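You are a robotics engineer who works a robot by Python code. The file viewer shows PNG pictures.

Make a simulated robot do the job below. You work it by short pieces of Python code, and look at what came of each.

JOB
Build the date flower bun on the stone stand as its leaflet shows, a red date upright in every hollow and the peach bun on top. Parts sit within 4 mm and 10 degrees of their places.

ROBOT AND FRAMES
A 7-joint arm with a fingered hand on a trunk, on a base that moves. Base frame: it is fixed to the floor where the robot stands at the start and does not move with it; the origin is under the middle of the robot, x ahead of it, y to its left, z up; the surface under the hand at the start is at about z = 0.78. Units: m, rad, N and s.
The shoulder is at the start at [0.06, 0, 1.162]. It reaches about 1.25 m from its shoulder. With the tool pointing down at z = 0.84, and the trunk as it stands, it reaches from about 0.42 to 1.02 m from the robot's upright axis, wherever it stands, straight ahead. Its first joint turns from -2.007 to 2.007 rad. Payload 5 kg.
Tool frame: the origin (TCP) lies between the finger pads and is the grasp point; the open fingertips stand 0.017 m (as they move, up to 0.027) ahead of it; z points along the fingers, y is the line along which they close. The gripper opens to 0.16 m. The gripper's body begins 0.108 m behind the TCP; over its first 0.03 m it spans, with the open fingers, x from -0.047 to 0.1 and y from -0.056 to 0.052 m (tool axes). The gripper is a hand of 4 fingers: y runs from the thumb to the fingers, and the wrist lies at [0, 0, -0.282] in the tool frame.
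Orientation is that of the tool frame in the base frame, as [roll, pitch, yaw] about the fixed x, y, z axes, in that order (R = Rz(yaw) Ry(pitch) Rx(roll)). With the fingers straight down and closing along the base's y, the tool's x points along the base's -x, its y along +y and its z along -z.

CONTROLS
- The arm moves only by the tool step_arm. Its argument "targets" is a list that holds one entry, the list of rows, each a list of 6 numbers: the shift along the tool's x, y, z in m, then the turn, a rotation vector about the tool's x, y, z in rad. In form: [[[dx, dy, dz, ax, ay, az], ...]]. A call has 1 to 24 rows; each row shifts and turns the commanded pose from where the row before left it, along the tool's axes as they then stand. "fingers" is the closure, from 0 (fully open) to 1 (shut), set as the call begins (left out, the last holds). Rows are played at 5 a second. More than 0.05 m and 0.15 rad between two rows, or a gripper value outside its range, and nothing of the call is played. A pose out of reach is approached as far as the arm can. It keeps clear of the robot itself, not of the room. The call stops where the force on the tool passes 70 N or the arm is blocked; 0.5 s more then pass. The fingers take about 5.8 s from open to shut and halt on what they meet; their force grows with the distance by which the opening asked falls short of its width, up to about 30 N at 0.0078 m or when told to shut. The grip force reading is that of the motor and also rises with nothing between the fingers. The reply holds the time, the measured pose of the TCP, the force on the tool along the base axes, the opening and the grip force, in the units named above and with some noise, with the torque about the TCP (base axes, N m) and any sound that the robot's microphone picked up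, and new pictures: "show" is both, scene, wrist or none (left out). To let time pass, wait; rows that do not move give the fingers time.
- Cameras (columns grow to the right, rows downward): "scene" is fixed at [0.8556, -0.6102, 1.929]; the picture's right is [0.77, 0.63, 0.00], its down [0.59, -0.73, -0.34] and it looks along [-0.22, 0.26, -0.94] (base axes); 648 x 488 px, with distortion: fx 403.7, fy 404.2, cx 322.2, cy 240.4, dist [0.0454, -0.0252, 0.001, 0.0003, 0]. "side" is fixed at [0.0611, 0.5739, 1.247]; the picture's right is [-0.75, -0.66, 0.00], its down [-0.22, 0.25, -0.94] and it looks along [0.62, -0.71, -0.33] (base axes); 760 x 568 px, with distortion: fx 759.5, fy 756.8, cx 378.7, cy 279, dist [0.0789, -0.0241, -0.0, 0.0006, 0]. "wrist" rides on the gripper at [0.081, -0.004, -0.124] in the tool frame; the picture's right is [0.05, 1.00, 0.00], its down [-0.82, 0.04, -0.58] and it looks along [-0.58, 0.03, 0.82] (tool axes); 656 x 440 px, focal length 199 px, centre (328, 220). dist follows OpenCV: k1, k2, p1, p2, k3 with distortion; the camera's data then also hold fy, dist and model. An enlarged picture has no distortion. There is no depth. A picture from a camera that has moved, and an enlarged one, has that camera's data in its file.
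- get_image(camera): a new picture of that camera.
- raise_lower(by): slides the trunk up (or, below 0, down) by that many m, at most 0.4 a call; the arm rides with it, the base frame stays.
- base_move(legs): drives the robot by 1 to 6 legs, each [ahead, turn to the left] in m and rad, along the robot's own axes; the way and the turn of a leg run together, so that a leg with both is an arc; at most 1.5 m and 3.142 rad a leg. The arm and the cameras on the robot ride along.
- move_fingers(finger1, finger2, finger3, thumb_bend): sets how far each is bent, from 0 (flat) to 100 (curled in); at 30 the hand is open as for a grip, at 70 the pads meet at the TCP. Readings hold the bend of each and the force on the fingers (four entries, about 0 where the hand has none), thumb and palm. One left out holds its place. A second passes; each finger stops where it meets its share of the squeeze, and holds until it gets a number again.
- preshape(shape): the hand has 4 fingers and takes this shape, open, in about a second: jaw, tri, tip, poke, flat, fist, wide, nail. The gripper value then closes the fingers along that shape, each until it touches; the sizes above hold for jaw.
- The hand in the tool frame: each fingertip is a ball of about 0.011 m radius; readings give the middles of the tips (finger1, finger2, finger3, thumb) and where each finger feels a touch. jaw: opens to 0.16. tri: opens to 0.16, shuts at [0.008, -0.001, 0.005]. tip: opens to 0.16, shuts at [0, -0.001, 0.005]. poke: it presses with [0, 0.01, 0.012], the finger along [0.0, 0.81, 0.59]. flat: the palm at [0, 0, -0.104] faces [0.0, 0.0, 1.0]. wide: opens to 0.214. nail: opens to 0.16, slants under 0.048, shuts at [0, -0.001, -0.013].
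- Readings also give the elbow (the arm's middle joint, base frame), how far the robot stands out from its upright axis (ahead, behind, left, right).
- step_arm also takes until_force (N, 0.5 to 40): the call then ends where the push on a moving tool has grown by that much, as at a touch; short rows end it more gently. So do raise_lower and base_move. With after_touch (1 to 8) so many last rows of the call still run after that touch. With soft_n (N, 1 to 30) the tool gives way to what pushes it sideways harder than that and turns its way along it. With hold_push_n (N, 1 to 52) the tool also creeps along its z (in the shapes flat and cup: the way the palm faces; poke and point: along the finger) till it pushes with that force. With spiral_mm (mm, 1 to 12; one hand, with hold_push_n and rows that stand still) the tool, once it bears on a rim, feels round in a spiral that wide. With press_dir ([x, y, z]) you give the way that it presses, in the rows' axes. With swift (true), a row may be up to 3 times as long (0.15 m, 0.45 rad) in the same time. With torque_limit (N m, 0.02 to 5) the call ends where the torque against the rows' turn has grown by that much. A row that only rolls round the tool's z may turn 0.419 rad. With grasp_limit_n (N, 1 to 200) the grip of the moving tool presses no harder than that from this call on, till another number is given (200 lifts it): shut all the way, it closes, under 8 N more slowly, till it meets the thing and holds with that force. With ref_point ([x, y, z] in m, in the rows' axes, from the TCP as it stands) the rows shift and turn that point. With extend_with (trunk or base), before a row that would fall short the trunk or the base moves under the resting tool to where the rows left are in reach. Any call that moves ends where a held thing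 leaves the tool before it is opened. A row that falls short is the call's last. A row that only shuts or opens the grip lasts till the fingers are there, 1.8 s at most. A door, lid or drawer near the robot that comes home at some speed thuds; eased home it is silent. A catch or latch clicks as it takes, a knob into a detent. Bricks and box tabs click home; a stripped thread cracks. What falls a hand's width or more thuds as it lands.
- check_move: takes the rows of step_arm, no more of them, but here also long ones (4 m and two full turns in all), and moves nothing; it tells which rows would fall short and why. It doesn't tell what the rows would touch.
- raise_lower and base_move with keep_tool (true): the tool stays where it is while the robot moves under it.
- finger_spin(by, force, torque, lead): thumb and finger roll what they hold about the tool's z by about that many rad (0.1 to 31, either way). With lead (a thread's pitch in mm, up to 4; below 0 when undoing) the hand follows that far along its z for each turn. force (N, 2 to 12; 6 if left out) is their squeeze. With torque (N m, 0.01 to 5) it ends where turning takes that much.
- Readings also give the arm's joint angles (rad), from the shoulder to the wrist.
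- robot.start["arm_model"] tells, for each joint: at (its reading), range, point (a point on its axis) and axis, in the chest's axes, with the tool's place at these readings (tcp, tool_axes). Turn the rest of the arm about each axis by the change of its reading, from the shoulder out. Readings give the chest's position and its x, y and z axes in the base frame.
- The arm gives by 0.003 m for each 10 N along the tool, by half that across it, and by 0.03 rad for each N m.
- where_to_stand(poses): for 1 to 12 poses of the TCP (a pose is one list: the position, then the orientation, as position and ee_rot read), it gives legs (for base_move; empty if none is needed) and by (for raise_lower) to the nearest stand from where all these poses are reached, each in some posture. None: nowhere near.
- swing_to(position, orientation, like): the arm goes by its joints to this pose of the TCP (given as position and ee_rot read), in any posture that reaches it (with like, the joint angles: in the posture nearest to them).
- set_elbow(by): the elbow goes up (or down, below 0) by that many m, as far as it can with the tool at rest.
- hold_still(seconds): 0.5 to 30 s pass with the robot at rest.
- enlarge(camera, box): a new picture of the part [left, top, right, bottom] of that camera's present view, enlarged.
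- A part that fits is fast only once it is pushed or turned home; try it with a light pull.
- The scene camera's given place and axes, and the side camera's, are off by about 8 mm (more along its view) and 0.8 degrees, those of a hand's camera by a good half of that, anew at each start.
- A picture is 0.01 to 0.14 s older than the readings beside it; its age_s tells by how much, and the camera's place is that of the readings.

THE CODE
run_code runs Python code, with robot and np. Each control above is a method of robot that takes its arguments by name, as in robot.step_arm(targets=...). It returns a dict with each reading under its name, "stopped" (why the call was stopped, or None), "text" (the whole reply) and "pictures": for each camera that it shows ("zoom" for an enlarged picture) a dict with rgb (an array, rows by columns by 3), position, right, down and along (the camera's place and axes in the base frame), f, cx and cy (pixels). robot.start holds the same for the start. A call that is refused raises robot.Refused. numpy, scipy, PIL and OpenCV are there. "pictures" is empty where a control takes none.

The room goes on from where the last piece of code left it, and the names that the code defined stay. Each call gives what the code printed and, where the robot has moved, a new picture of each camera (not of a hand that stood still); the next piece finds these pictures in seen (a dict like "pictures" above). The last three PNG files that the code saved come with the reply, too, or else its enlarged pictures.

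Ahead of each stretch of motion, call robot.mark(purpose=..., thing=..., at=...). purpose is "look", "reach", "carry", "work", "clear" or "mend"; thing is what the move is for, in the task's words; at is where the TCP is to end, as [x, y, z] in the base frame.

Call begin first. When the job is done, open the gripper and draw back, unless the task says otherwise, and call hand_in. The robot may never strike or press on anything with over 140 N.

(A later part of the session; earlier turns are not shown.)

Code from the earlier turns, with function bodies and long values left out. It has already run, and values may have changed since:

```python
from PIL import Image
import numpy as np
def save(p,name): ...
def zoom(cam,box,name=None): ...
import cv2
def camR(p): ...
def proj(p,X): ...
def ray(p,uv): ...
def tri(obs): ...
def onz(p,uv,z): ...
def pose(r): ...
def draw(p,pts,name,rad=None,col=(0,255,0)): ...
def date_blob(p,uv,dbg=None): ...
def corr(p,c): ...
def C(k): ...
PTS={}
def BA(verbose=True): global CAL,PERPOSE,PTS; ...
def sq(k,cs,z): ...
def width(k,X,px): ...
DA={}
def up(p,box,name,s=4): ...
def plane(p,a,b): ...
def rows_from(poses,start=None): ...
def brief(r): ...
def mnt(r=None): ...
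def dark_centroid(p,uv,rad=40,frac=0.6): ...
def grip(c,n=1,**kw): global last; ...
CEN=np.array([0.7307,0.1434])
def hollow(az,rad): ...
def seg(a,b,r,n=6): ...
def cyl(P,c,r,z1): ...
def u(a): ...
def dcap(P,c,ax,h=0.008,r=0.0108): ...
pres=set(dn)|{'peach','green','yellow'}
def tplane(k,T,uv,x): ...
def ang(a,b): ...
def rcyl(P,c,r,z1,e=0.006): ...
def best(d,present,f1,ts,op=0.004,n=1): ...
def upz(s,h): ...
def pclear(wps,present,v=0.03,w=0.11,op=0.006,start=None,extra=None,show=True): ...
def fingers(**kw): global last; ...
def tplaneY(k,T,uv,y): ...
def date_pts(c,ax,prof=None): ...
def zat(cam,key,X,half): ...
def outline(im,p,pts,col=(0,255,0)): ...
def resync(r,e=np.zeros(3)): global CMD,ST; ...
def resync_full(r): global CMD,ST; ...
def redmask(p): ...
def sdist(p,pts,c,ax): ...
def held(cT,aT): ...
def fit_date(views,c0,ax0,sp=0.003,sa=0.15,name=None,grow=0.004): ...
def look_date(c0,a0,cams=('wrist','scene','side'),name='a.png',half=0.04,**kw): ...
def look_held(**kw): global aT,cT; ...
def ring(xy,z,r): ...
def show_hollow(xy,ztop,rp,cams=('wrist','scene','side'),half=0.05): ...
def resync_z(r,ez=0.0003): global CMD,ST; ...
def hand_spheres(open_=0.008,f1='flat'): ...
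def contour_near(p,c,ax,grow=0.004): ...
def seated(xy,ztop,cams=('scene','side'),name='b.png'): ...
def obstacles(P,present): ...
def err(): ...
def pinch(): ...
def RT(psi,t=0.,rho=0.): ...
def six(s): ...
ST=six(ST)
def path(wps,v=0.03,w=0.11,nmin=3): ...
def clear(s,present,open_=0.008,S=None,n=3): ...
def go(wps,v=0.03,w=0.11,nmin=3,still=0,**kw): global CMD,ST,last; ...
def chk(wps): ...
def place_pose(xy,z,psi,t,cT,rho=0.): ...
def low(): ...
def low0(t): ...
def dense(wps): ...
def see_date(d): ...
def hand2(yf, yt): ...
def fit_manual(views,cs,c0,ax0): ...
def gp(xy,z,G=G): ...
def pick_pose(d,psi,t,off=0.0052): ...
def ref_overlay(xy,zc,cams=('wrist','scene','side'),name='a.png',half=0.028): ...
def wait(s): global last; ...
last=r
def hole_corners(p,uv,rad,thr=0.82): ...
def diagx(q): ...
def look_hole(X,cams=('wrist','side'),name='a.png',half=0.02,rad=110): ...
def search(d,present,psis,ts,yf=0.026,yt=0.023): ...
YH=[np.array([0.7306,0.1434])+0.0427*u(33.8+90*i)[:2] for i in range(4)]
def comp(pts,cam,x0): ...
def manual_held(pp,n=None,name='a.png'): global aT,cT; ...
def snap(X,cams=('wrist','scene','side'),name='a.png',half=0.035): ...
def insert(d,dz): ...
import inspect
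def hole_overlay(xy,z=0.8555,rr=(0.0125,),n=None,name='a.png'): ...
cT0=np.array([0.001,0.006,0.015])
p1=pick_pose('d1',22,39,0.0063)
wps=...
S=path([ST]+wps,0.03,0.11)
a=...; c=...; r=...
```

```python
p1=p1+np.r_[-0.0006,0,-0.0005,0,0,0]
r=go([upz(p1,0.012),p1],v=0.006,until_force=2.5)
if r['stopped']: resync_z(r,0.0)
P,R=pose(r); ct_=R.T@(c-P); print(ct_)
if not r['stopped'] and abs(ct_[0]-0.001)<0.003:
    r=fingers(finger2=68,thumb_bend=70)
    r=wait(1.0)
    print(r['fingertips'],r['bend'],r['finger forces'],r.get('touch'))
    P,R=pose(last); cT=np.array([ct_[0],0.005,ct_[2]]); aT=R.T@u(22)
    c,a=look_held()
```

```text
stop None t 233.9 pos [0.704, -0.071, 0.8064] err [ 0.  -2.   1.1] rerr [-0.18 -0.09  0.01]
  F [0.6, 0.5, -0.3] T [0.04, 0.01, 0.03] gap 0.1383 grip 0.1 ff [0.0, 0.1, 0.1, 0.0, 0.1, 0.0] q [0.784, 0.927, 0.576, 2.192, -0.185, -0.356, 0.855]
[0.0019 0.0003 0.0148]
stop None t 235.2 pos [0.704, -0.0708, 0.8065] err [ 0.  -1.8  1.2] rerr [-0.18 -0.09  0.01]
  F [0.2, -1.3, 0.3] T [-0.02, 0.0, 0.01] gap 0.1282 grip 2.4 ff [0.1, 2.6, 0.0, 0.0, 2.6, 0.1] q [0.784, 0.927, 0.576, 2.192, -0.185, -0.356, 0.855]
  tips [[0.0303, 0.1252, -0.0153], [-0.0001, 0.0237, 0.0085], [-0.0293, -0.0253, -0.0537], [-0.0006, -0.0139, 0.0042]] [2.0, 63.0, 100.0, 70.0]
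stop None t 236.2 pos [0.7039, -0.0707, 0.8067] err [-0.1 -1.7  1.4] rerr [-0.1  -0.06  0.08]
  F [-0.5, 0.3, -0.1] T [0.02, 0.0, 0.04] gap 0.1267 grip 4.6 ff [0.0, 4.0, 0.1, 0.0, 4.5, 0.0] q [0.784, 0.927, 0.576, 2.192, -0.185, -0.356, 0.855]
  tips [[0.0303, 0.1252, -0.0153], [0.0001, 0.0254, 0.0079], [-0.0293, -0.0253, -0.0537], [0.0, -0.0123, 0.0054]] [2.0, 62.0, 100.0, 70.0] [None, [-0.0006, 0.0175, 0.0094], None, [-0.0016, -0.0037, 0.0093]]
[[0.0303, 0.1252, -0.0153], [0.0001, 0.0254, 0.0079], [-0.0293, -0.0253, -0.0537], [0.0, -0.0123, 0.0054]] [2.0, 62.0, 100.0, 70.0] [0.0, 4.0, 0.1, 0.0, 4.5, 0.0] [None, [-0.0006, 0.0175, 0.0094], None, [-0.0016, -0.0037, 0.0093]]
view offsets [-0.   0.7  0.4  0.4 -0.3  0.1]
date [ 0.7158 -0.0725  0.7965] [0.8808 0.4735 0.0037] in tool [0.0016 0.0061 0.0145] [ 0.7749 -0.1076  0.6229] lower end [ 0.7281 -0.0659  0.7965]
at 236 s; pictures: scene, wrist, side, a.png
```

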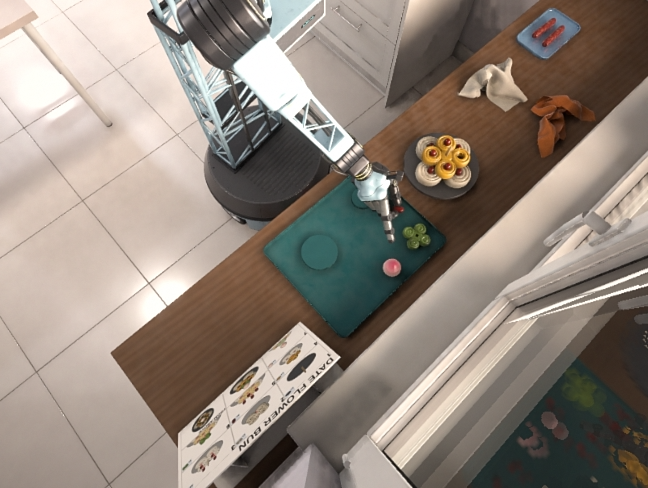

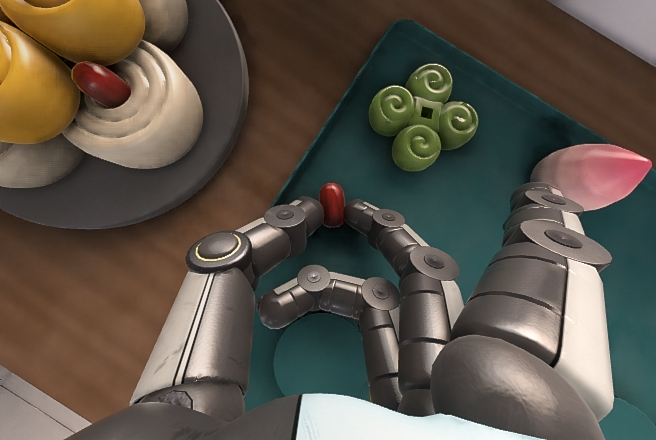

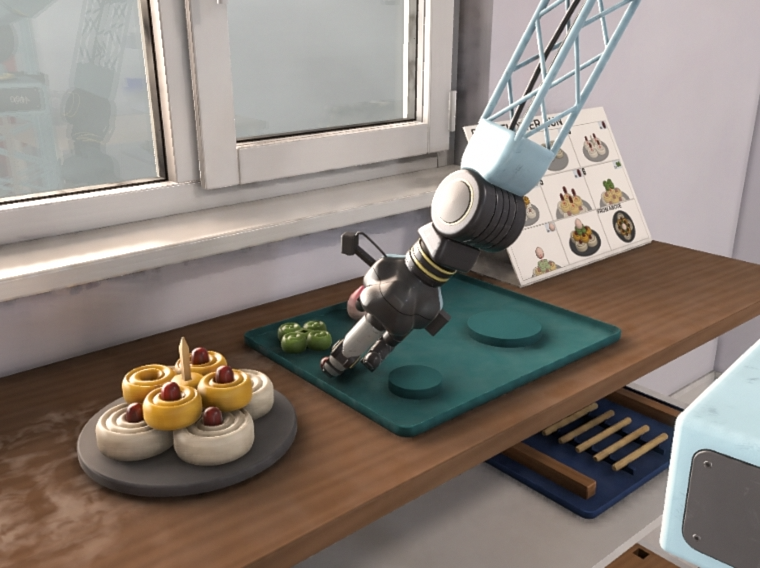

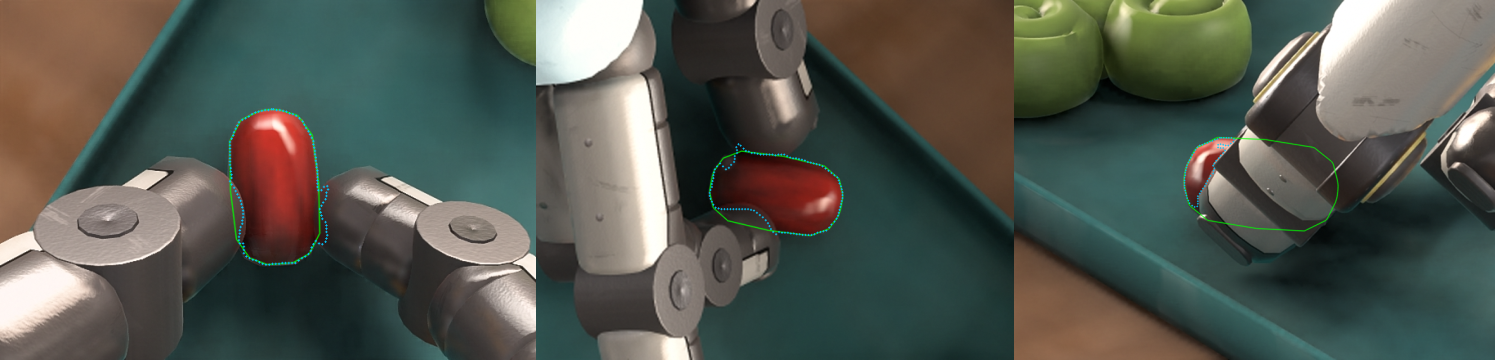

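```python
pres.discard('d1')
h=place_pose(YH[0],0.871,68,-50.5,low(),-4)
print(clear(upz(h,-0.017),pres,S=hand2(0.025,0.0123),n=4),clear(upz(h,-0.017),pres,S=hand2(0.032,0.025),n=4))
wps=[upz(ST,0.03),np.r_[0.705,-0.06,0.905,24,22,0],np.r_[0.725,0.03,0.965,42,-10,-1],upz(h,0.065)+np.r_[0,-0.008,0,-2,4,0],h]
m=pclear(wps,pres,v=0.03,w=0.10,op=0.002,extra=held(cT,aT))
S=path([ST]+wps,0.03,0.10); print(len(S)); r_=chk(S[-24:])
```

```text
[('Y', 3), ('Y1', 17), ('W1', 21), ('skewer', 25)] [('Y', 3), ('Y1', 11), ('W1', 18), ('skewer', 25)]
clear [('rim', (5, 0.02)), ('Y', (9, 1.0)), ('riser', (14, 0.02)), ('Y1', (19, 1.0)), ('skewer', (25, 0.95)), ('W1', (34, 1.0))] rows 23
23
every row is in reach
at 236 s; pictures: scene, wrist, side
```

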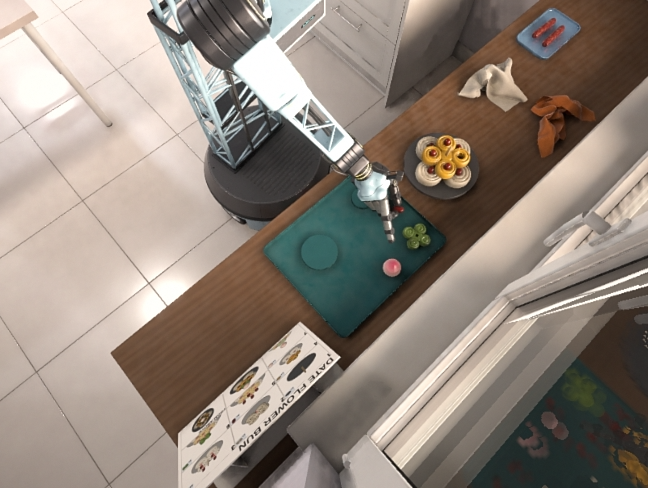

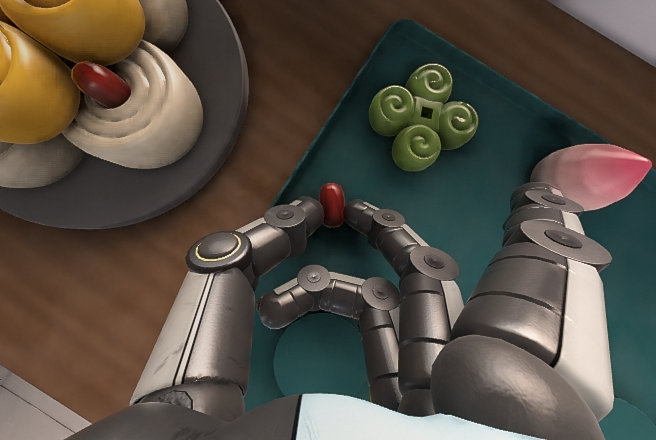

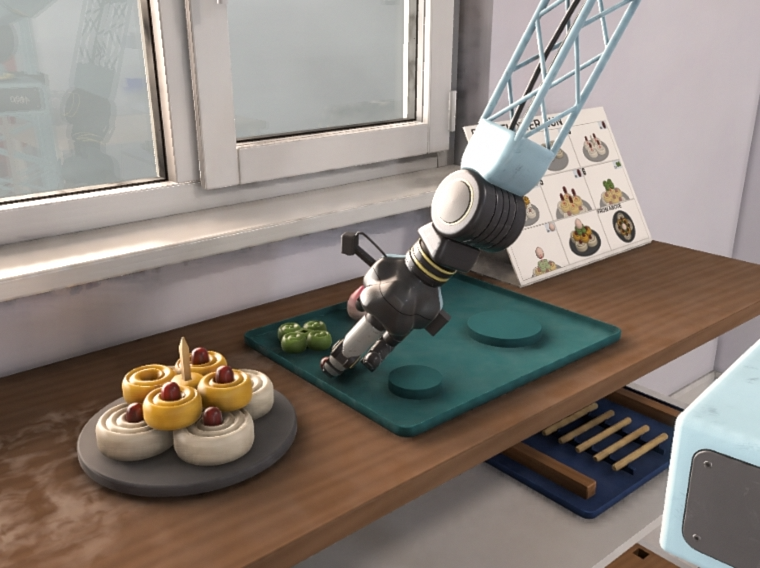

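```python
zat('wrist','wr_g1',PTS['gc'],0.06); zat('wrist','wr_g1h',PTS['gc'],0.02)
robot.mark(purpose='carry',thing='red date',at=[float(x) for x in upz(h,-0.017)[:3]])
r=go(wps,v=0.03,w=0.10)
P,R=pose(r); print(r['fingertips'],P+R@cT, P+R@low(), YH[0], r['elbow']); snap(P+R@cT)
```

```text
stop None t 241.2 pos [0.7641, 0.177, 0.8922] err [ 0.2 -1.8 -0.8] rerr [-0.15  0.15  0.01]
  F [-0.5, 0.6, 0.5] T [0.0, -0.04, 0.0] gap 0.1264 grip 4.5 ff [0.0, 4.0, 0.0, 0.0, 3.6, 0.1] q [-0.429, 1.161, 0.063, 1.079, -0.628, 1.628, 1.098]
[[0.0303, 0.1252, -0.0153], [0.0001, 0.0254, 0.0079], [-0.0293, -0.0253, -0.0537], [0.0006, -0.012, 0.0029]] [0.7666 0.165  0.8822] [0.7662 0.1653 0.8702] [0.7661 0.1672] [0.4911, 0.1989, 1.32]
at 241 s; pictures: scene, wrist, side, a.png
```

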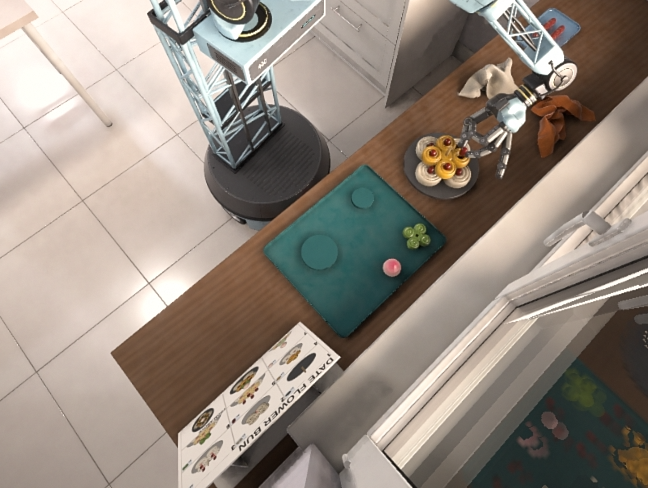

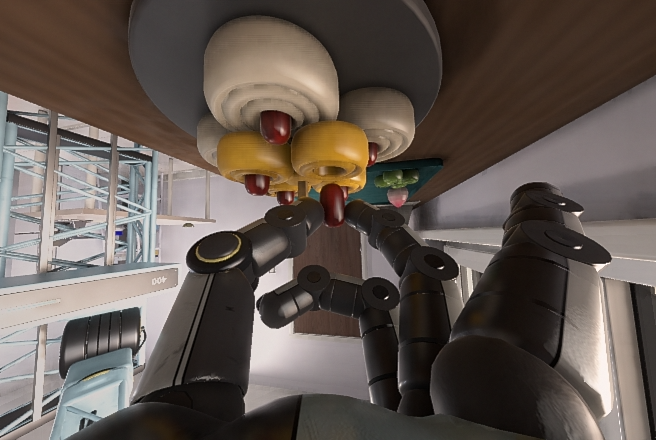

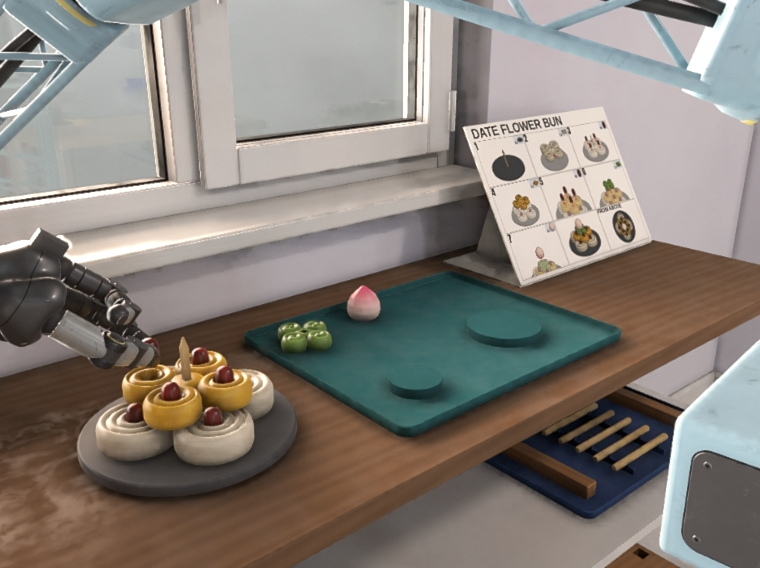

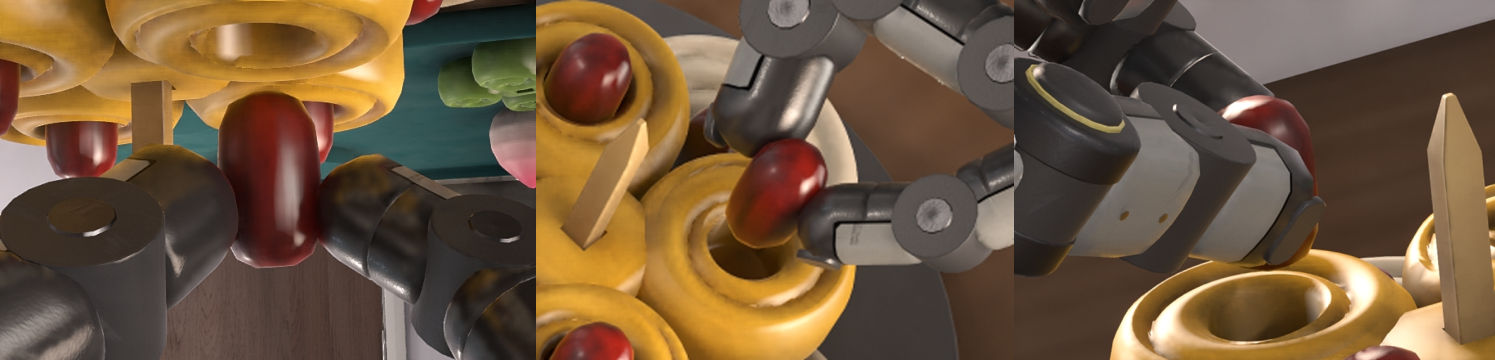

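```python
c,a=manual_held([('wrist',0,[(265,91),(243,95),(228,108),(220,130),(218,160),(290,94),(306,108),(316,132),(319,170),(318,240),(305,260),(280,267),(252,266),(236,250)]),
 ('scene',536,[(790,138),(768,144),(748,166),(735,190),(727,215),(736,237),(760,247),(783,242),(797,228),(824,188),(826,165),(814,145)]),
 ('side',1014,[(1224,108),(1240,99),(1262,96),(1288,103),(1308,125),(1313,160),(1310,250),(1295,264),(1270,269)])],name='b.png')
print(YH[0]); hole_overlay(YH[0])
```

```text
cost 13.406128326970128
date [0.7663 0.1642 0.8817] [-0.0262 -0.0053 -0.9996] tool [0.0015 0.0061 0.0154] [ 0.7612 -0.0904  0.6421] low [0.766  0.1642 0.8717]
[0.7661 0.1672]
at 241 s; pictures: b.png, a.png
```

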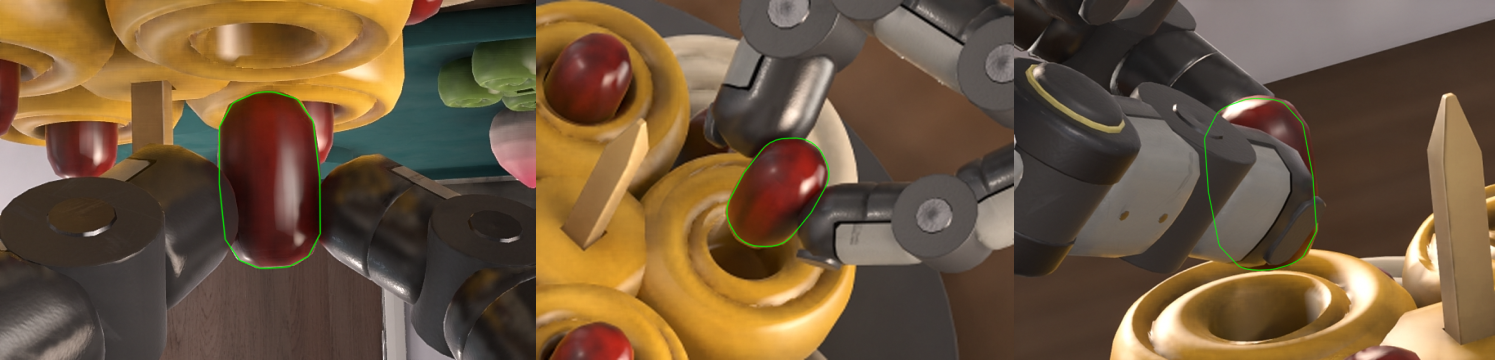

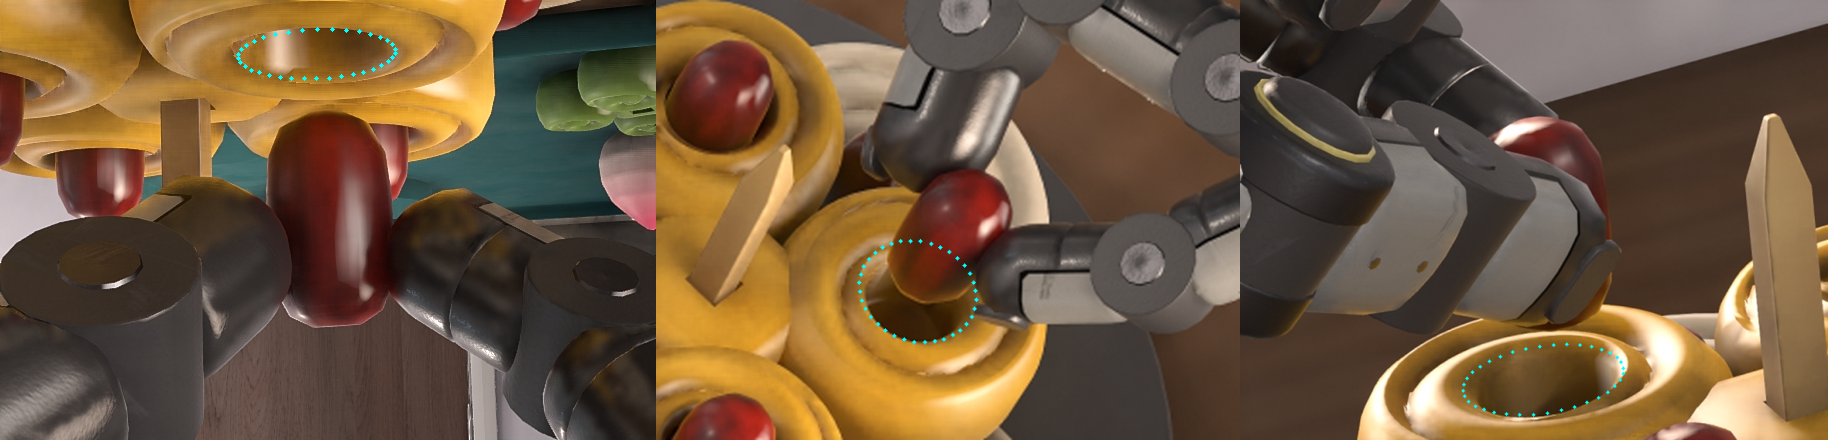

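```python
insert([0.0001,0.0036],0.0145)
```

```text
stop None t 242.7 pos [0.7633, 0.182, 0.878] err [-0.7 -0.4 -0.5] rerr [-0.05  0.1   0.01]
  F [0.2, 0.2, -0.1] T [0.0, 0.04, 0.03] gap 0.1264 grip 4.1 ff [0.1, 4.0, 0.0, 0.0, 3.5, 0.0] q [-0.424, 1.185, 0.084, 1.061, -0.641, 1.63, 1.112]
[[0.0303, 0.1252, -0.0153], [0.0001, 0.0254, 0.0079], [-0.0293, -0.0253, -0.0537], [0.0006, -0.012, 0.0029]] [2.0, 62.0, 100.0, 70.0] [None, [-0.0009, 0.0172, 0.0087], None, [-0.0013, -0.0026, 0.0081]]
date centre [0.7655 0.1693 0.8675]
at 243 s; pictures: scene, wrist, side, a.png
```

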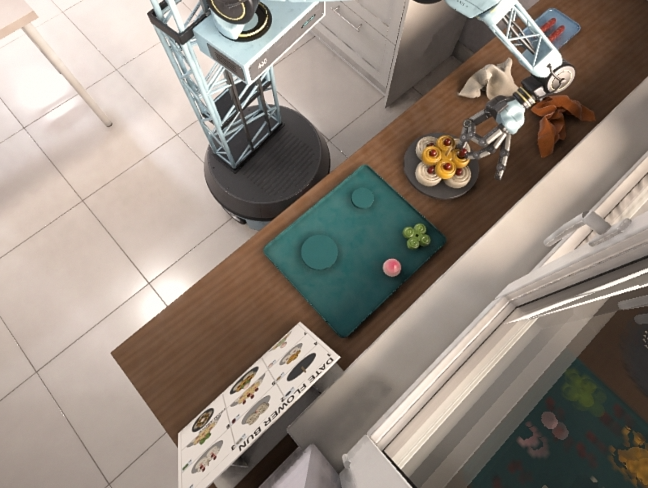

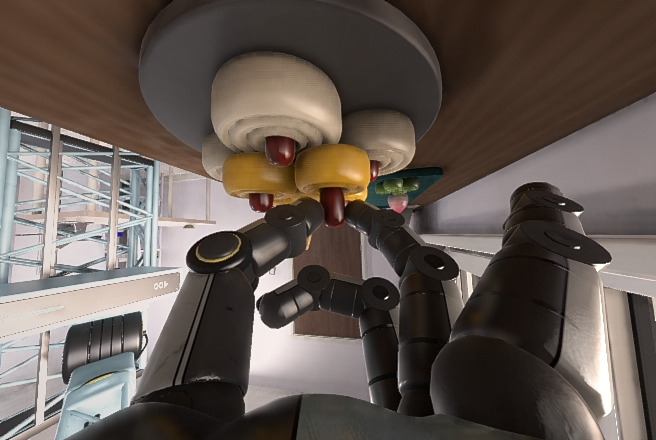

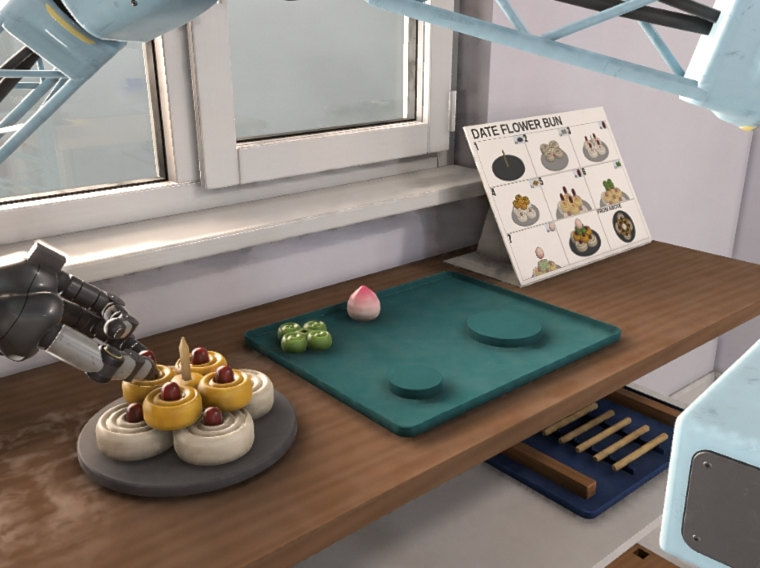

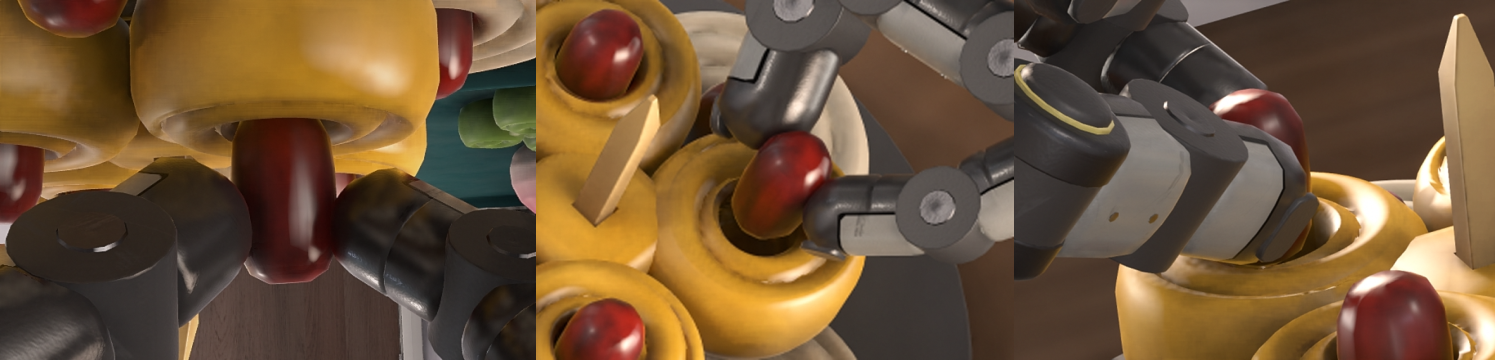

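```python
r=go([ST+np.r_[0.0004,-0.0016,-0.0016,0,0,0]],v=0.004,nmin=2,until_force=2.0)
if r['stopped']: resync_z(r,-0.0005)
P,R=pose(r); print(P+R@cT, r['fingertips'], r.get('touch')); snap(P+R@cT)
```

```text
stop None t 243.6 pos [0.7638, 0.1802, 0.8772] err [-0.6 -0.6  0.3] rerr [-0.05  0.1   0.01]
  F [-0.2, 0.0, 0.3] T [-0.01, 0.0, 0.02] gap 0.1264 grip 4.2 ff [0.0, 4.0, 0.1, 0.0, 3.5, 0.0] q [-0.422, 1.187, 0.082, 1.061, -0.641, 1.627, 1.11]
[0.766  0.1675 0.8667] [[0.0303, 0.1252, -0.0153], [0.0001, 0.0254, 0.0079], [-0.0293, -0.0253, -0.0537], [0.0006, -0.012, 0.0029]] [None, [-0.0012, 0.0172, 0.0089], None, [-0.0016, -0.0018, 0.009]]
at 244 s; pictures: scene, wrist, side, a.png
```

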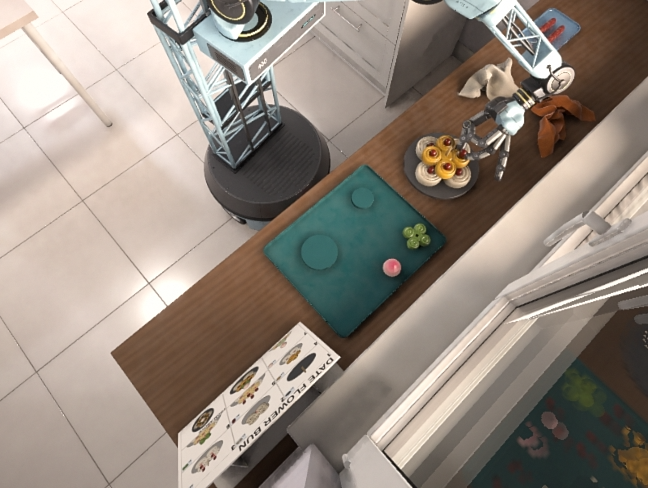

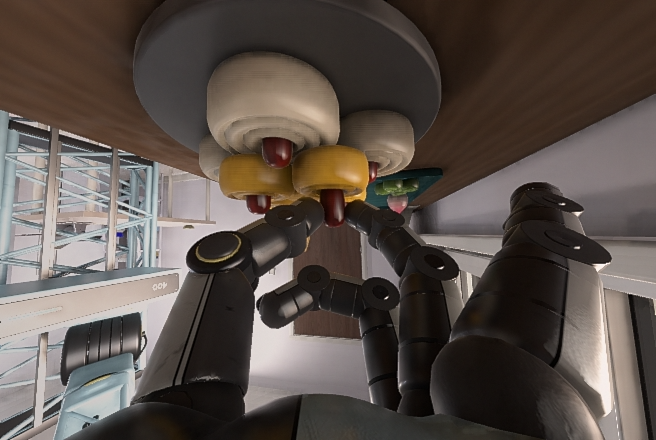

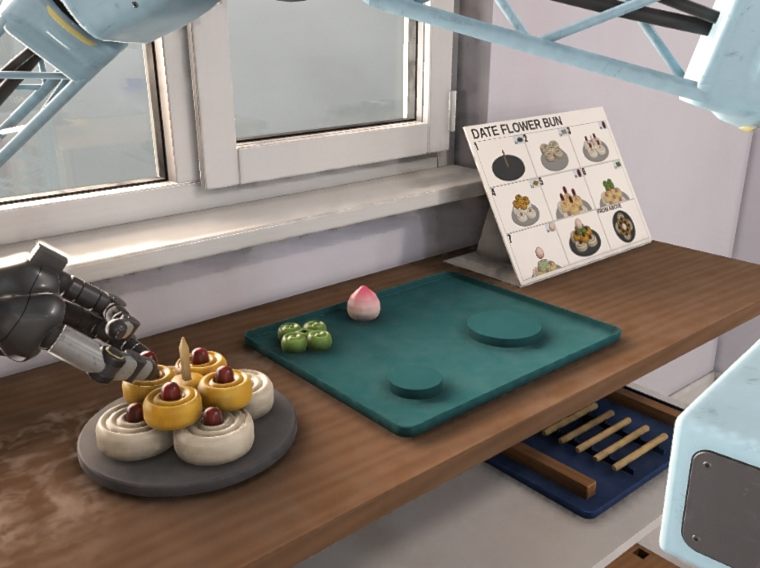

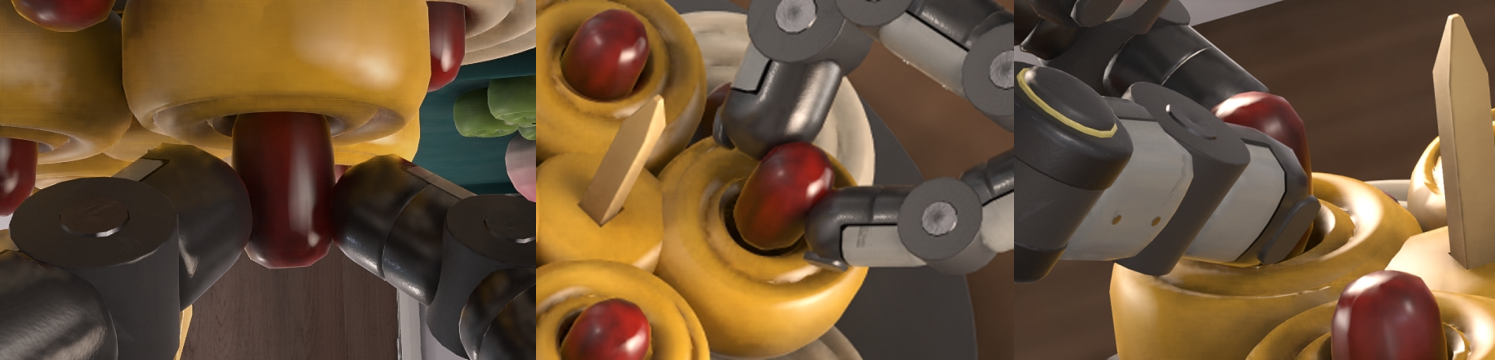

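```python
robot.mark(purpose='clear',thing='red date',at=[float(x) for x in upz(ST,0.05)[:3]])
r=fingers(finger2=59.5,thumb_bend=64)
ref_overlay(YH[0],0.8535)
```

```text
stop None t 244.9 pos [0.7638, 0.1802, 0.8774] err [-0.6 -0.6  0.5] rerr [-0.05  0.1   0.01]
  F [0.3, 1.1, -0.2] T [-0.04, 0.01, 0.01] gap 0.1381 grip 0.0 ff [0.0, 0.0, 0.1, 0.1, 0.0, 0.1] q [-0.422, 1.187, 0.082, 1.061, -0.641, 1.627, 1.11]
  tips [[0.0303, 0.1252, -0.0153], [-0.0006, 0.0321, 0.0075], [-0.0293, -0.0253, -0.0537], [0.0003, -0.0245, 0.0042]] [2.0, 59.0, 100.0, 65.0]
at 245 s; pictures: scene, wrist, side, a.png
```

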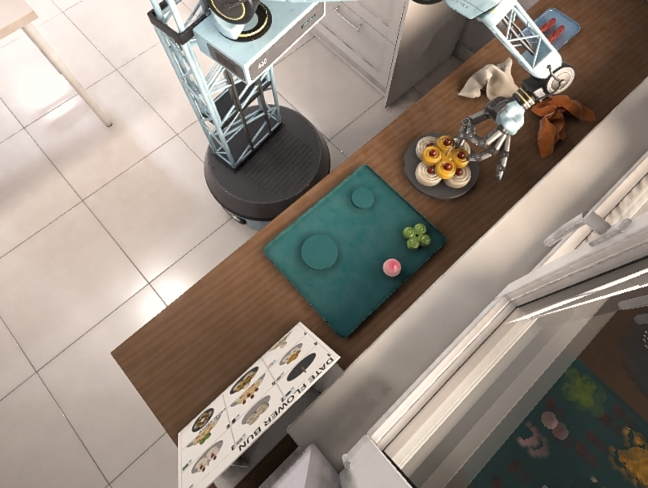

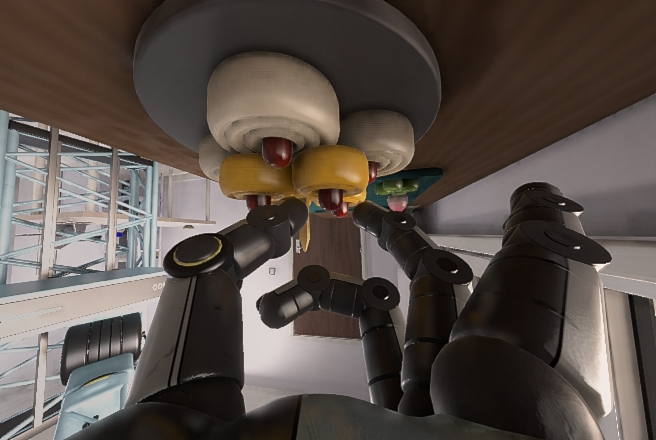

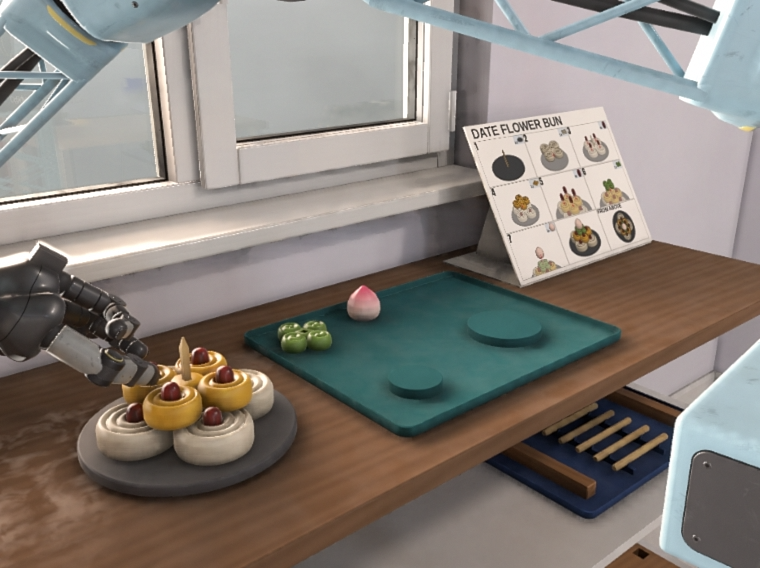

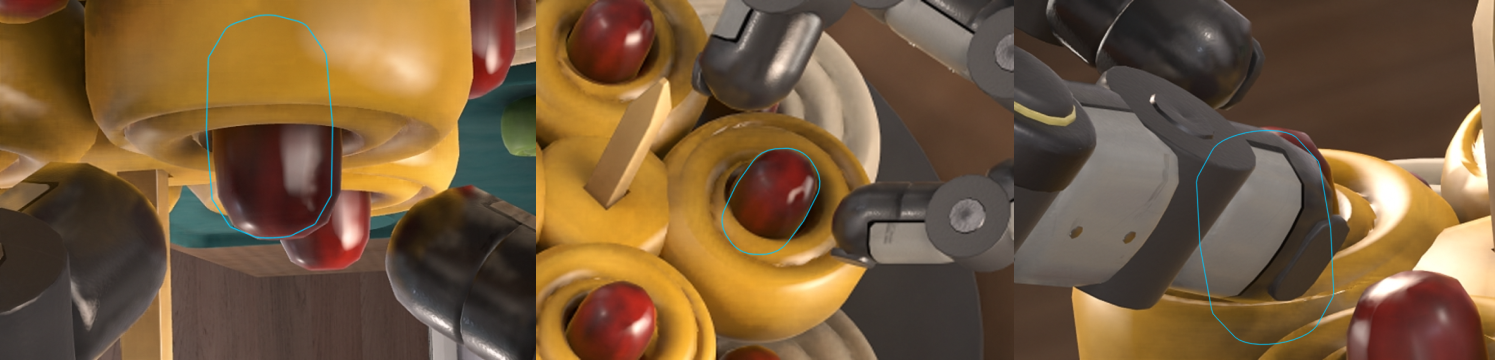

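```python
pres.add('Y0')
a1=zoom('side',[500,170,660,290]); 
Image.fromarray(a1['rgb']).save('c.png')
ims=[C('wr_g1')['rgb'],zat('scene','sc_g',PTS['gc'],0.06)['rgb'],zat('side','si_g',PTS['gc'],0.06)['rgb']]
Image.fromarray(np.hstack([cv2.resize(im,(int(im.shape[1]*440/im.shape[0]),440),interpolation=cv2.INTER_AREA) for im in ims])).save('a.png')
```

```text
at 245 s; pictures: c.png, a.png
```

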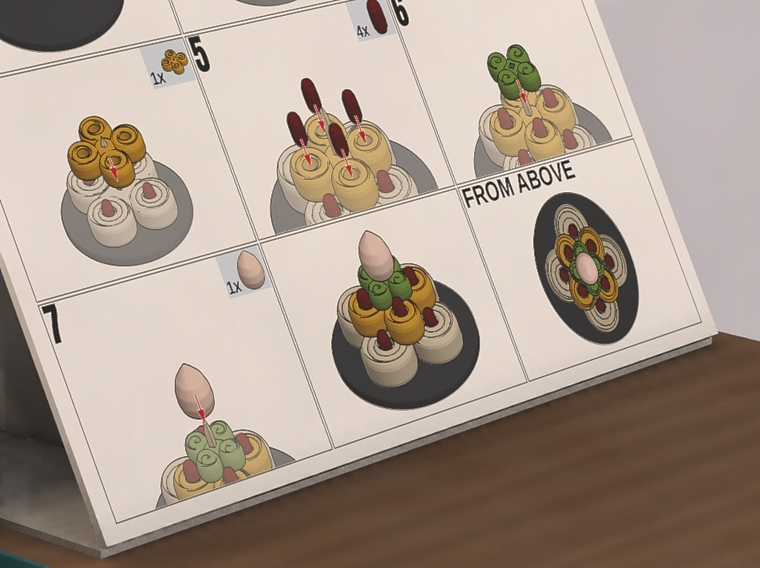

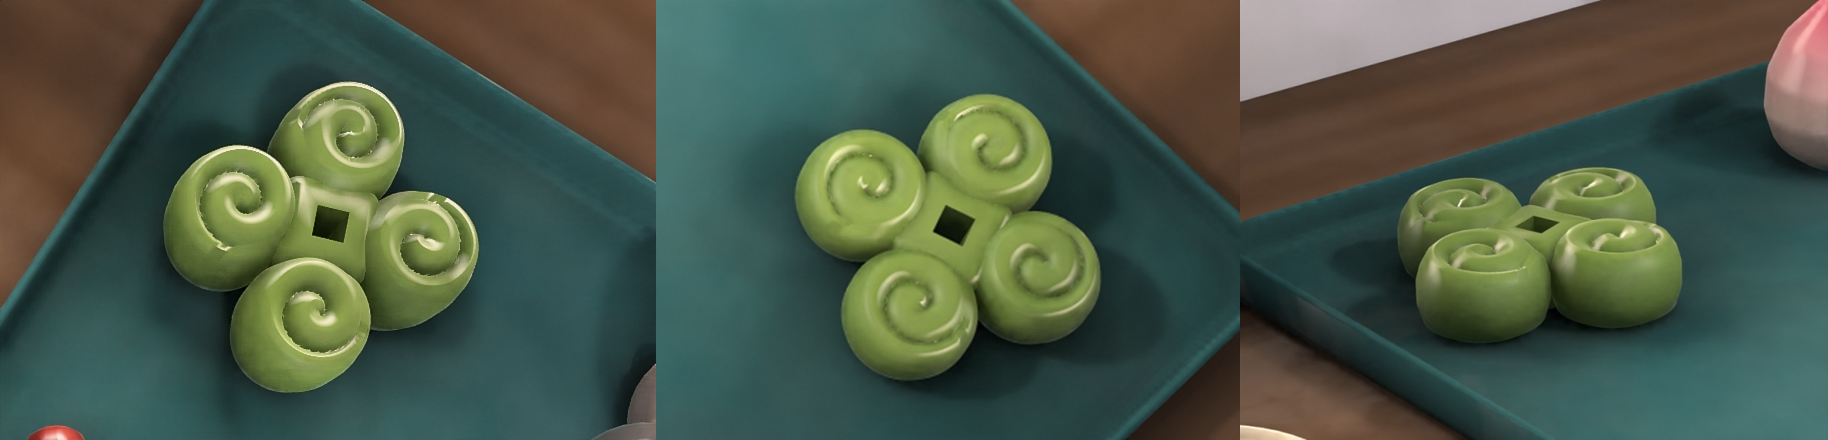

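```python
H=look_hole(PTS['gc'],cams=('scene','side'))
p=C('wr_g1h'); q=hole_corners(p,proj(p,PTS['gc'])[0],110); print(onz(p,diagx(q),H[2]), sq('wr_g1h',q,H[2]))
for psi in (11.5,101.5,-78.5,191.5):
    s=np.r_[PTS['gc'][:2],0.8065,psi,0,0]; print(psi,clear(s,pres-{'green'},S=hand2(0.060,0.062),n=4),clear(upz(s,0.09),pres-{'green'},S=hand2(0.060,0.062),n=2))
for psi in (79.5,-10.5):
    s=np.r_[CEN[:2],0.857+0.0215,psi,0,0]; print(psi,clear(s,pres-{'green'},S=hand2(0.054,0.056),n=5))
```

```text
hole [ 0.812  -0.1103  0.8048] [np.float64(0.07), np.float64(0.07)]
  sc83 [8.6019 8.6187 8.7872 8.6984] [11.7598 12.0261 12.2721 10.8053] 11.715807526899198
  si83 [8.5828 8.6492 8.8066 8.8373] [12.3794 12.9234 13.5984 11.4735] 12.593678574246722
[ 0.8112 -0.1107  0.8048] (array([8.9375, 8.7756, 8.9573, 8.8788]), array([11.3713, 11.4306, 12.031 , 11.3059]))
11.5 [('rim', -4), ('peach', 16), ('sill', 32), ('stand', 52)] [('sill', 54), ('peach', 72)]
101.5 [('rim', 1), ('sill', 57), ('peach', 66), ('riser', 71)] [('sill', 15), ('rim', 84)]
-78.5 [('rim', 0), ('riser', 53), ('sill', 53), ('peach', 83)] [('sill', 43), ('rim', 85)]
191.5 [('rim', -3), ('peach', 11), ('stand', 19), ('W', 34)] [('peach', 70), ('Y', 81)]
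79.5 [('Y', 8), ('skewer', 13), ('Y1', 17), ('Y3', 17), ('W0', 18)]
-10.5 [('Y', 8), ('skewer', 13), ('Y0', 17), ('Y2', 17), ('W1', 18)]
at 245 s; pictures: a.png
```

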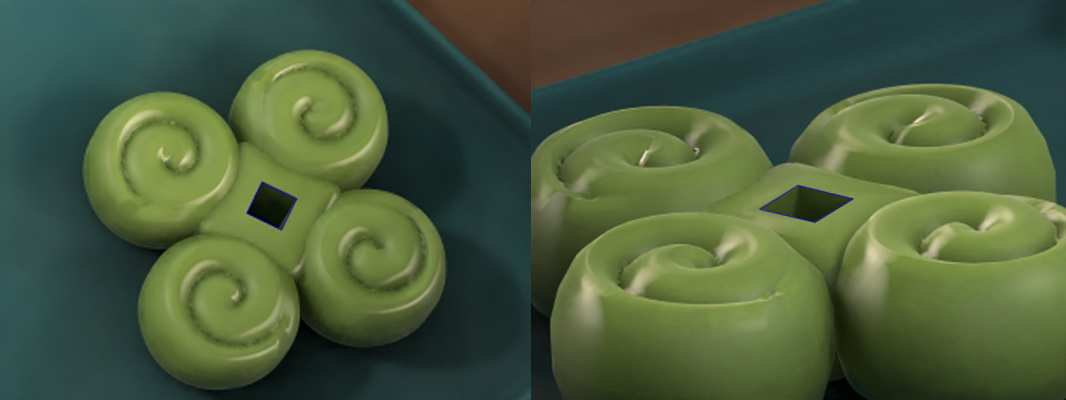

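```python
import re
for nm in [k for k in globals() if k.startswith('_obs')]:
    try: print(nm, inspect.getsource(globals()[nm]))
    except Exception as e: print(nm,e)
p=zat('scene','sc_g2',PTS['gc']+[0.015,0,0],0.095); p=C('sc_g2'); im=p['rgb'].copy()
def circ(im,p,X,r_,col=(0,255,255),step=15):
    for az in range(0,360,step):
        q=np.ravel(proj(p,np.array(X)+r_*u(az))); cv2.circle(im,(int(round(q[0])),int(round(q[1]))),1,col,-1)
g0=np.r_[H[:2],0.797]
circ(im,p,g0+0.060*u(11.5),0.0105); circ(im,p,g0-0.062*u(11.5),0.0125); circ(im,p,g0+0.062*u(101.5),0.0125,(255,255,0))
Image.fromarray(im).save('a.png')
```

```text
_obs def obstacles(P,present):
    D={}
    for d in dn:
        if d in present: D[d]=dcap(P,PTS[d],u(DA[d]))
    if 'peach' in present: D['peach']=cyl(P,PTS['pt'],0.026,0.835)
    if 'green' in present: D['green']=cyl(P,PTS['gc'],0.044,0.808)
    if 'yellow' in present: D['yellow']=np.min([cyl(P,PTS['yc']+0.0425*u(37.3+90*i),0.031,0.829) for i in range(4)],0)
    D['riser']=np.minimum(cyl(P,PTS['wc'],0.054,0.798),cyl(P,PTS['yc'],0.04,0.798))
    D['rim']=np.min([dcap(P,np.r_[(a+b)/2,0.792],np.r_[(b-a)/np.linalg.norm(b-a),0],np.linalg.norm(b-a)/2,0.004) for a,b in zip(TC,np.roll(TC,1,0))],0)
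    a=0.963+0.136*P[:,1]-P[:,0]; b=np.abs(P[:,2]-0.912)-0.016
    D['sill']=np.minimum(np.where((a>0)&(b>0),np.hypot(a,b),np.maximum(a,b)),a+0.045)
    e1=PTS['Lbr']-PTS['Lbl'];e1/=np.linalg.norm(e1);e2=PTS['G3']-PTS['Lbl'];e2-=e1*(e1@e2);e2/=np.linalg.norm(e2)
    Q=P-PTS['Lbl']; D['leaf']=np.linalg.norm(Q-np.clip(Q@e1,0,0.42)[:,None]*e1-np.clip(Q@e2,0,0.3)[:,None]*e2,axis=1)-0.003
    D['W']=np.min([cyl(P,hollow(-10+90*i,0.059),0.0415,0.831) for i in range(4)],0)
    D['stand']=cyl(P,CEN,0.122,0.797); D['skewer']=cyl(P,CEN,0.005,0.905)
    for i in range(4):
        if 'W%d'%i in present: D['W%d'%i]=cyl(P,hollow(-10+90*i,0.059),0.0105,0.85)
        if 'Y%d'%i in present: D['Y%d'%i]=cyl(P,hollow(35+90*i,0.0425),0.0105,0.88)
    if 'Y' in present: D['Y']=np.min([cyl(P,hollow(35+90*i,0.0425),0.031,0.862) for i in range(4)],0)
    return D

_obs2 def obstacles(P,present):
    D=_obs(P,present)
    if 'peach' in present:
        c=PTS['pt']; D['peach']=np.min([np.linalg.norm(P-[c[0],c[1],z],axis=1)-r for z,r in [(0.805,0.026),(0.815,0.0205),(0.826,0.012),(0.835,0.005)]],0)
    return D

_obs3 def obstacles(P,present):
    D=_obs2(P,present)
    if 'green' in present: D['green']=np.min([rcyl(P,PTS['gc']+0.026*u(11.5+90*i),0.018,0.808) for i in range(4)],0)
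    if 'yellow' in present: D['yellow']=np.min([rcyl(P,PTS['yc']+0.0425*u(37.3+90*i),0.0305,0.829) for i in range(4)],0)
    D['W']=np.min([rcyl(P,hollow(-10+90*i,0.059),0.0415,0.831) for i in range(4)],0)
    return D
at 245 s; pictures: a.png
```

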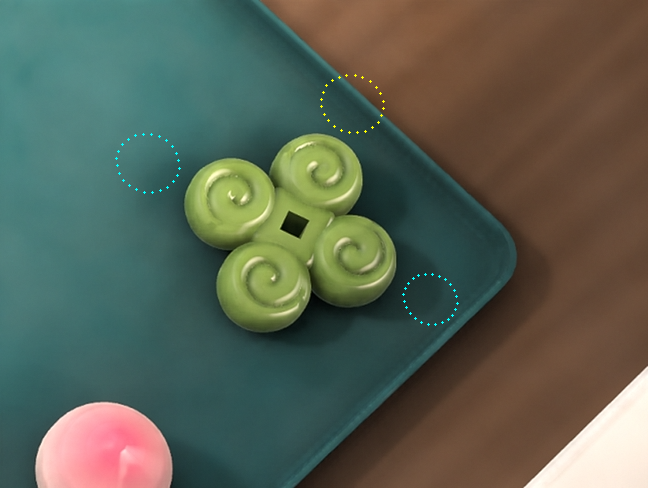

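```python
PTS['gc']=np.array([0.8116,-0.1105,0.8048])
pg=np.r_[PTS['gc'][:2],0.8068,101.6,0,0]
wps=[upz(ST,0.05),np.r_[0.762,0.13,0.975,72,-36,-3],np.r_[0.755,-0.01,0.96,92,-8,0],np.r_[0.775,-0.095,0.885,101.6,0,0],upz(pg,0.042)+np.r_[-0.006,0,0,0,0,0],upz(pg,0.028)]
pclear(wps[:2],pres,v=0.022,w=0.11,op=0.008)
pclear(wps[2:],pres,v=0.025,w=0.11,op=0.039,start=wps[1])
S=path([ST]+wps,0.03,0.11); print(len(S)); r_=chk(S[-24:])
```

```text
clear [('Y0', (6, 0.07)), ('Y', (6, 0.07)), ('Y1', (9, 0.07)), ('W1', (20, 0.07)), ('skewer', (29, 0.07)), ('W', (31, 0.07))] rows 8
clear [('green', (17, 1.0)), ('rim', (25, 1.0)), ('sill', (34, 0.9)), ('skewer', (55, 0.03)), ('peach', (79, 1.0)), ('riser', (82, 1.0))] rows 16
19
every row is in reach
at 245 s; pictures: scene, wrist, side
```

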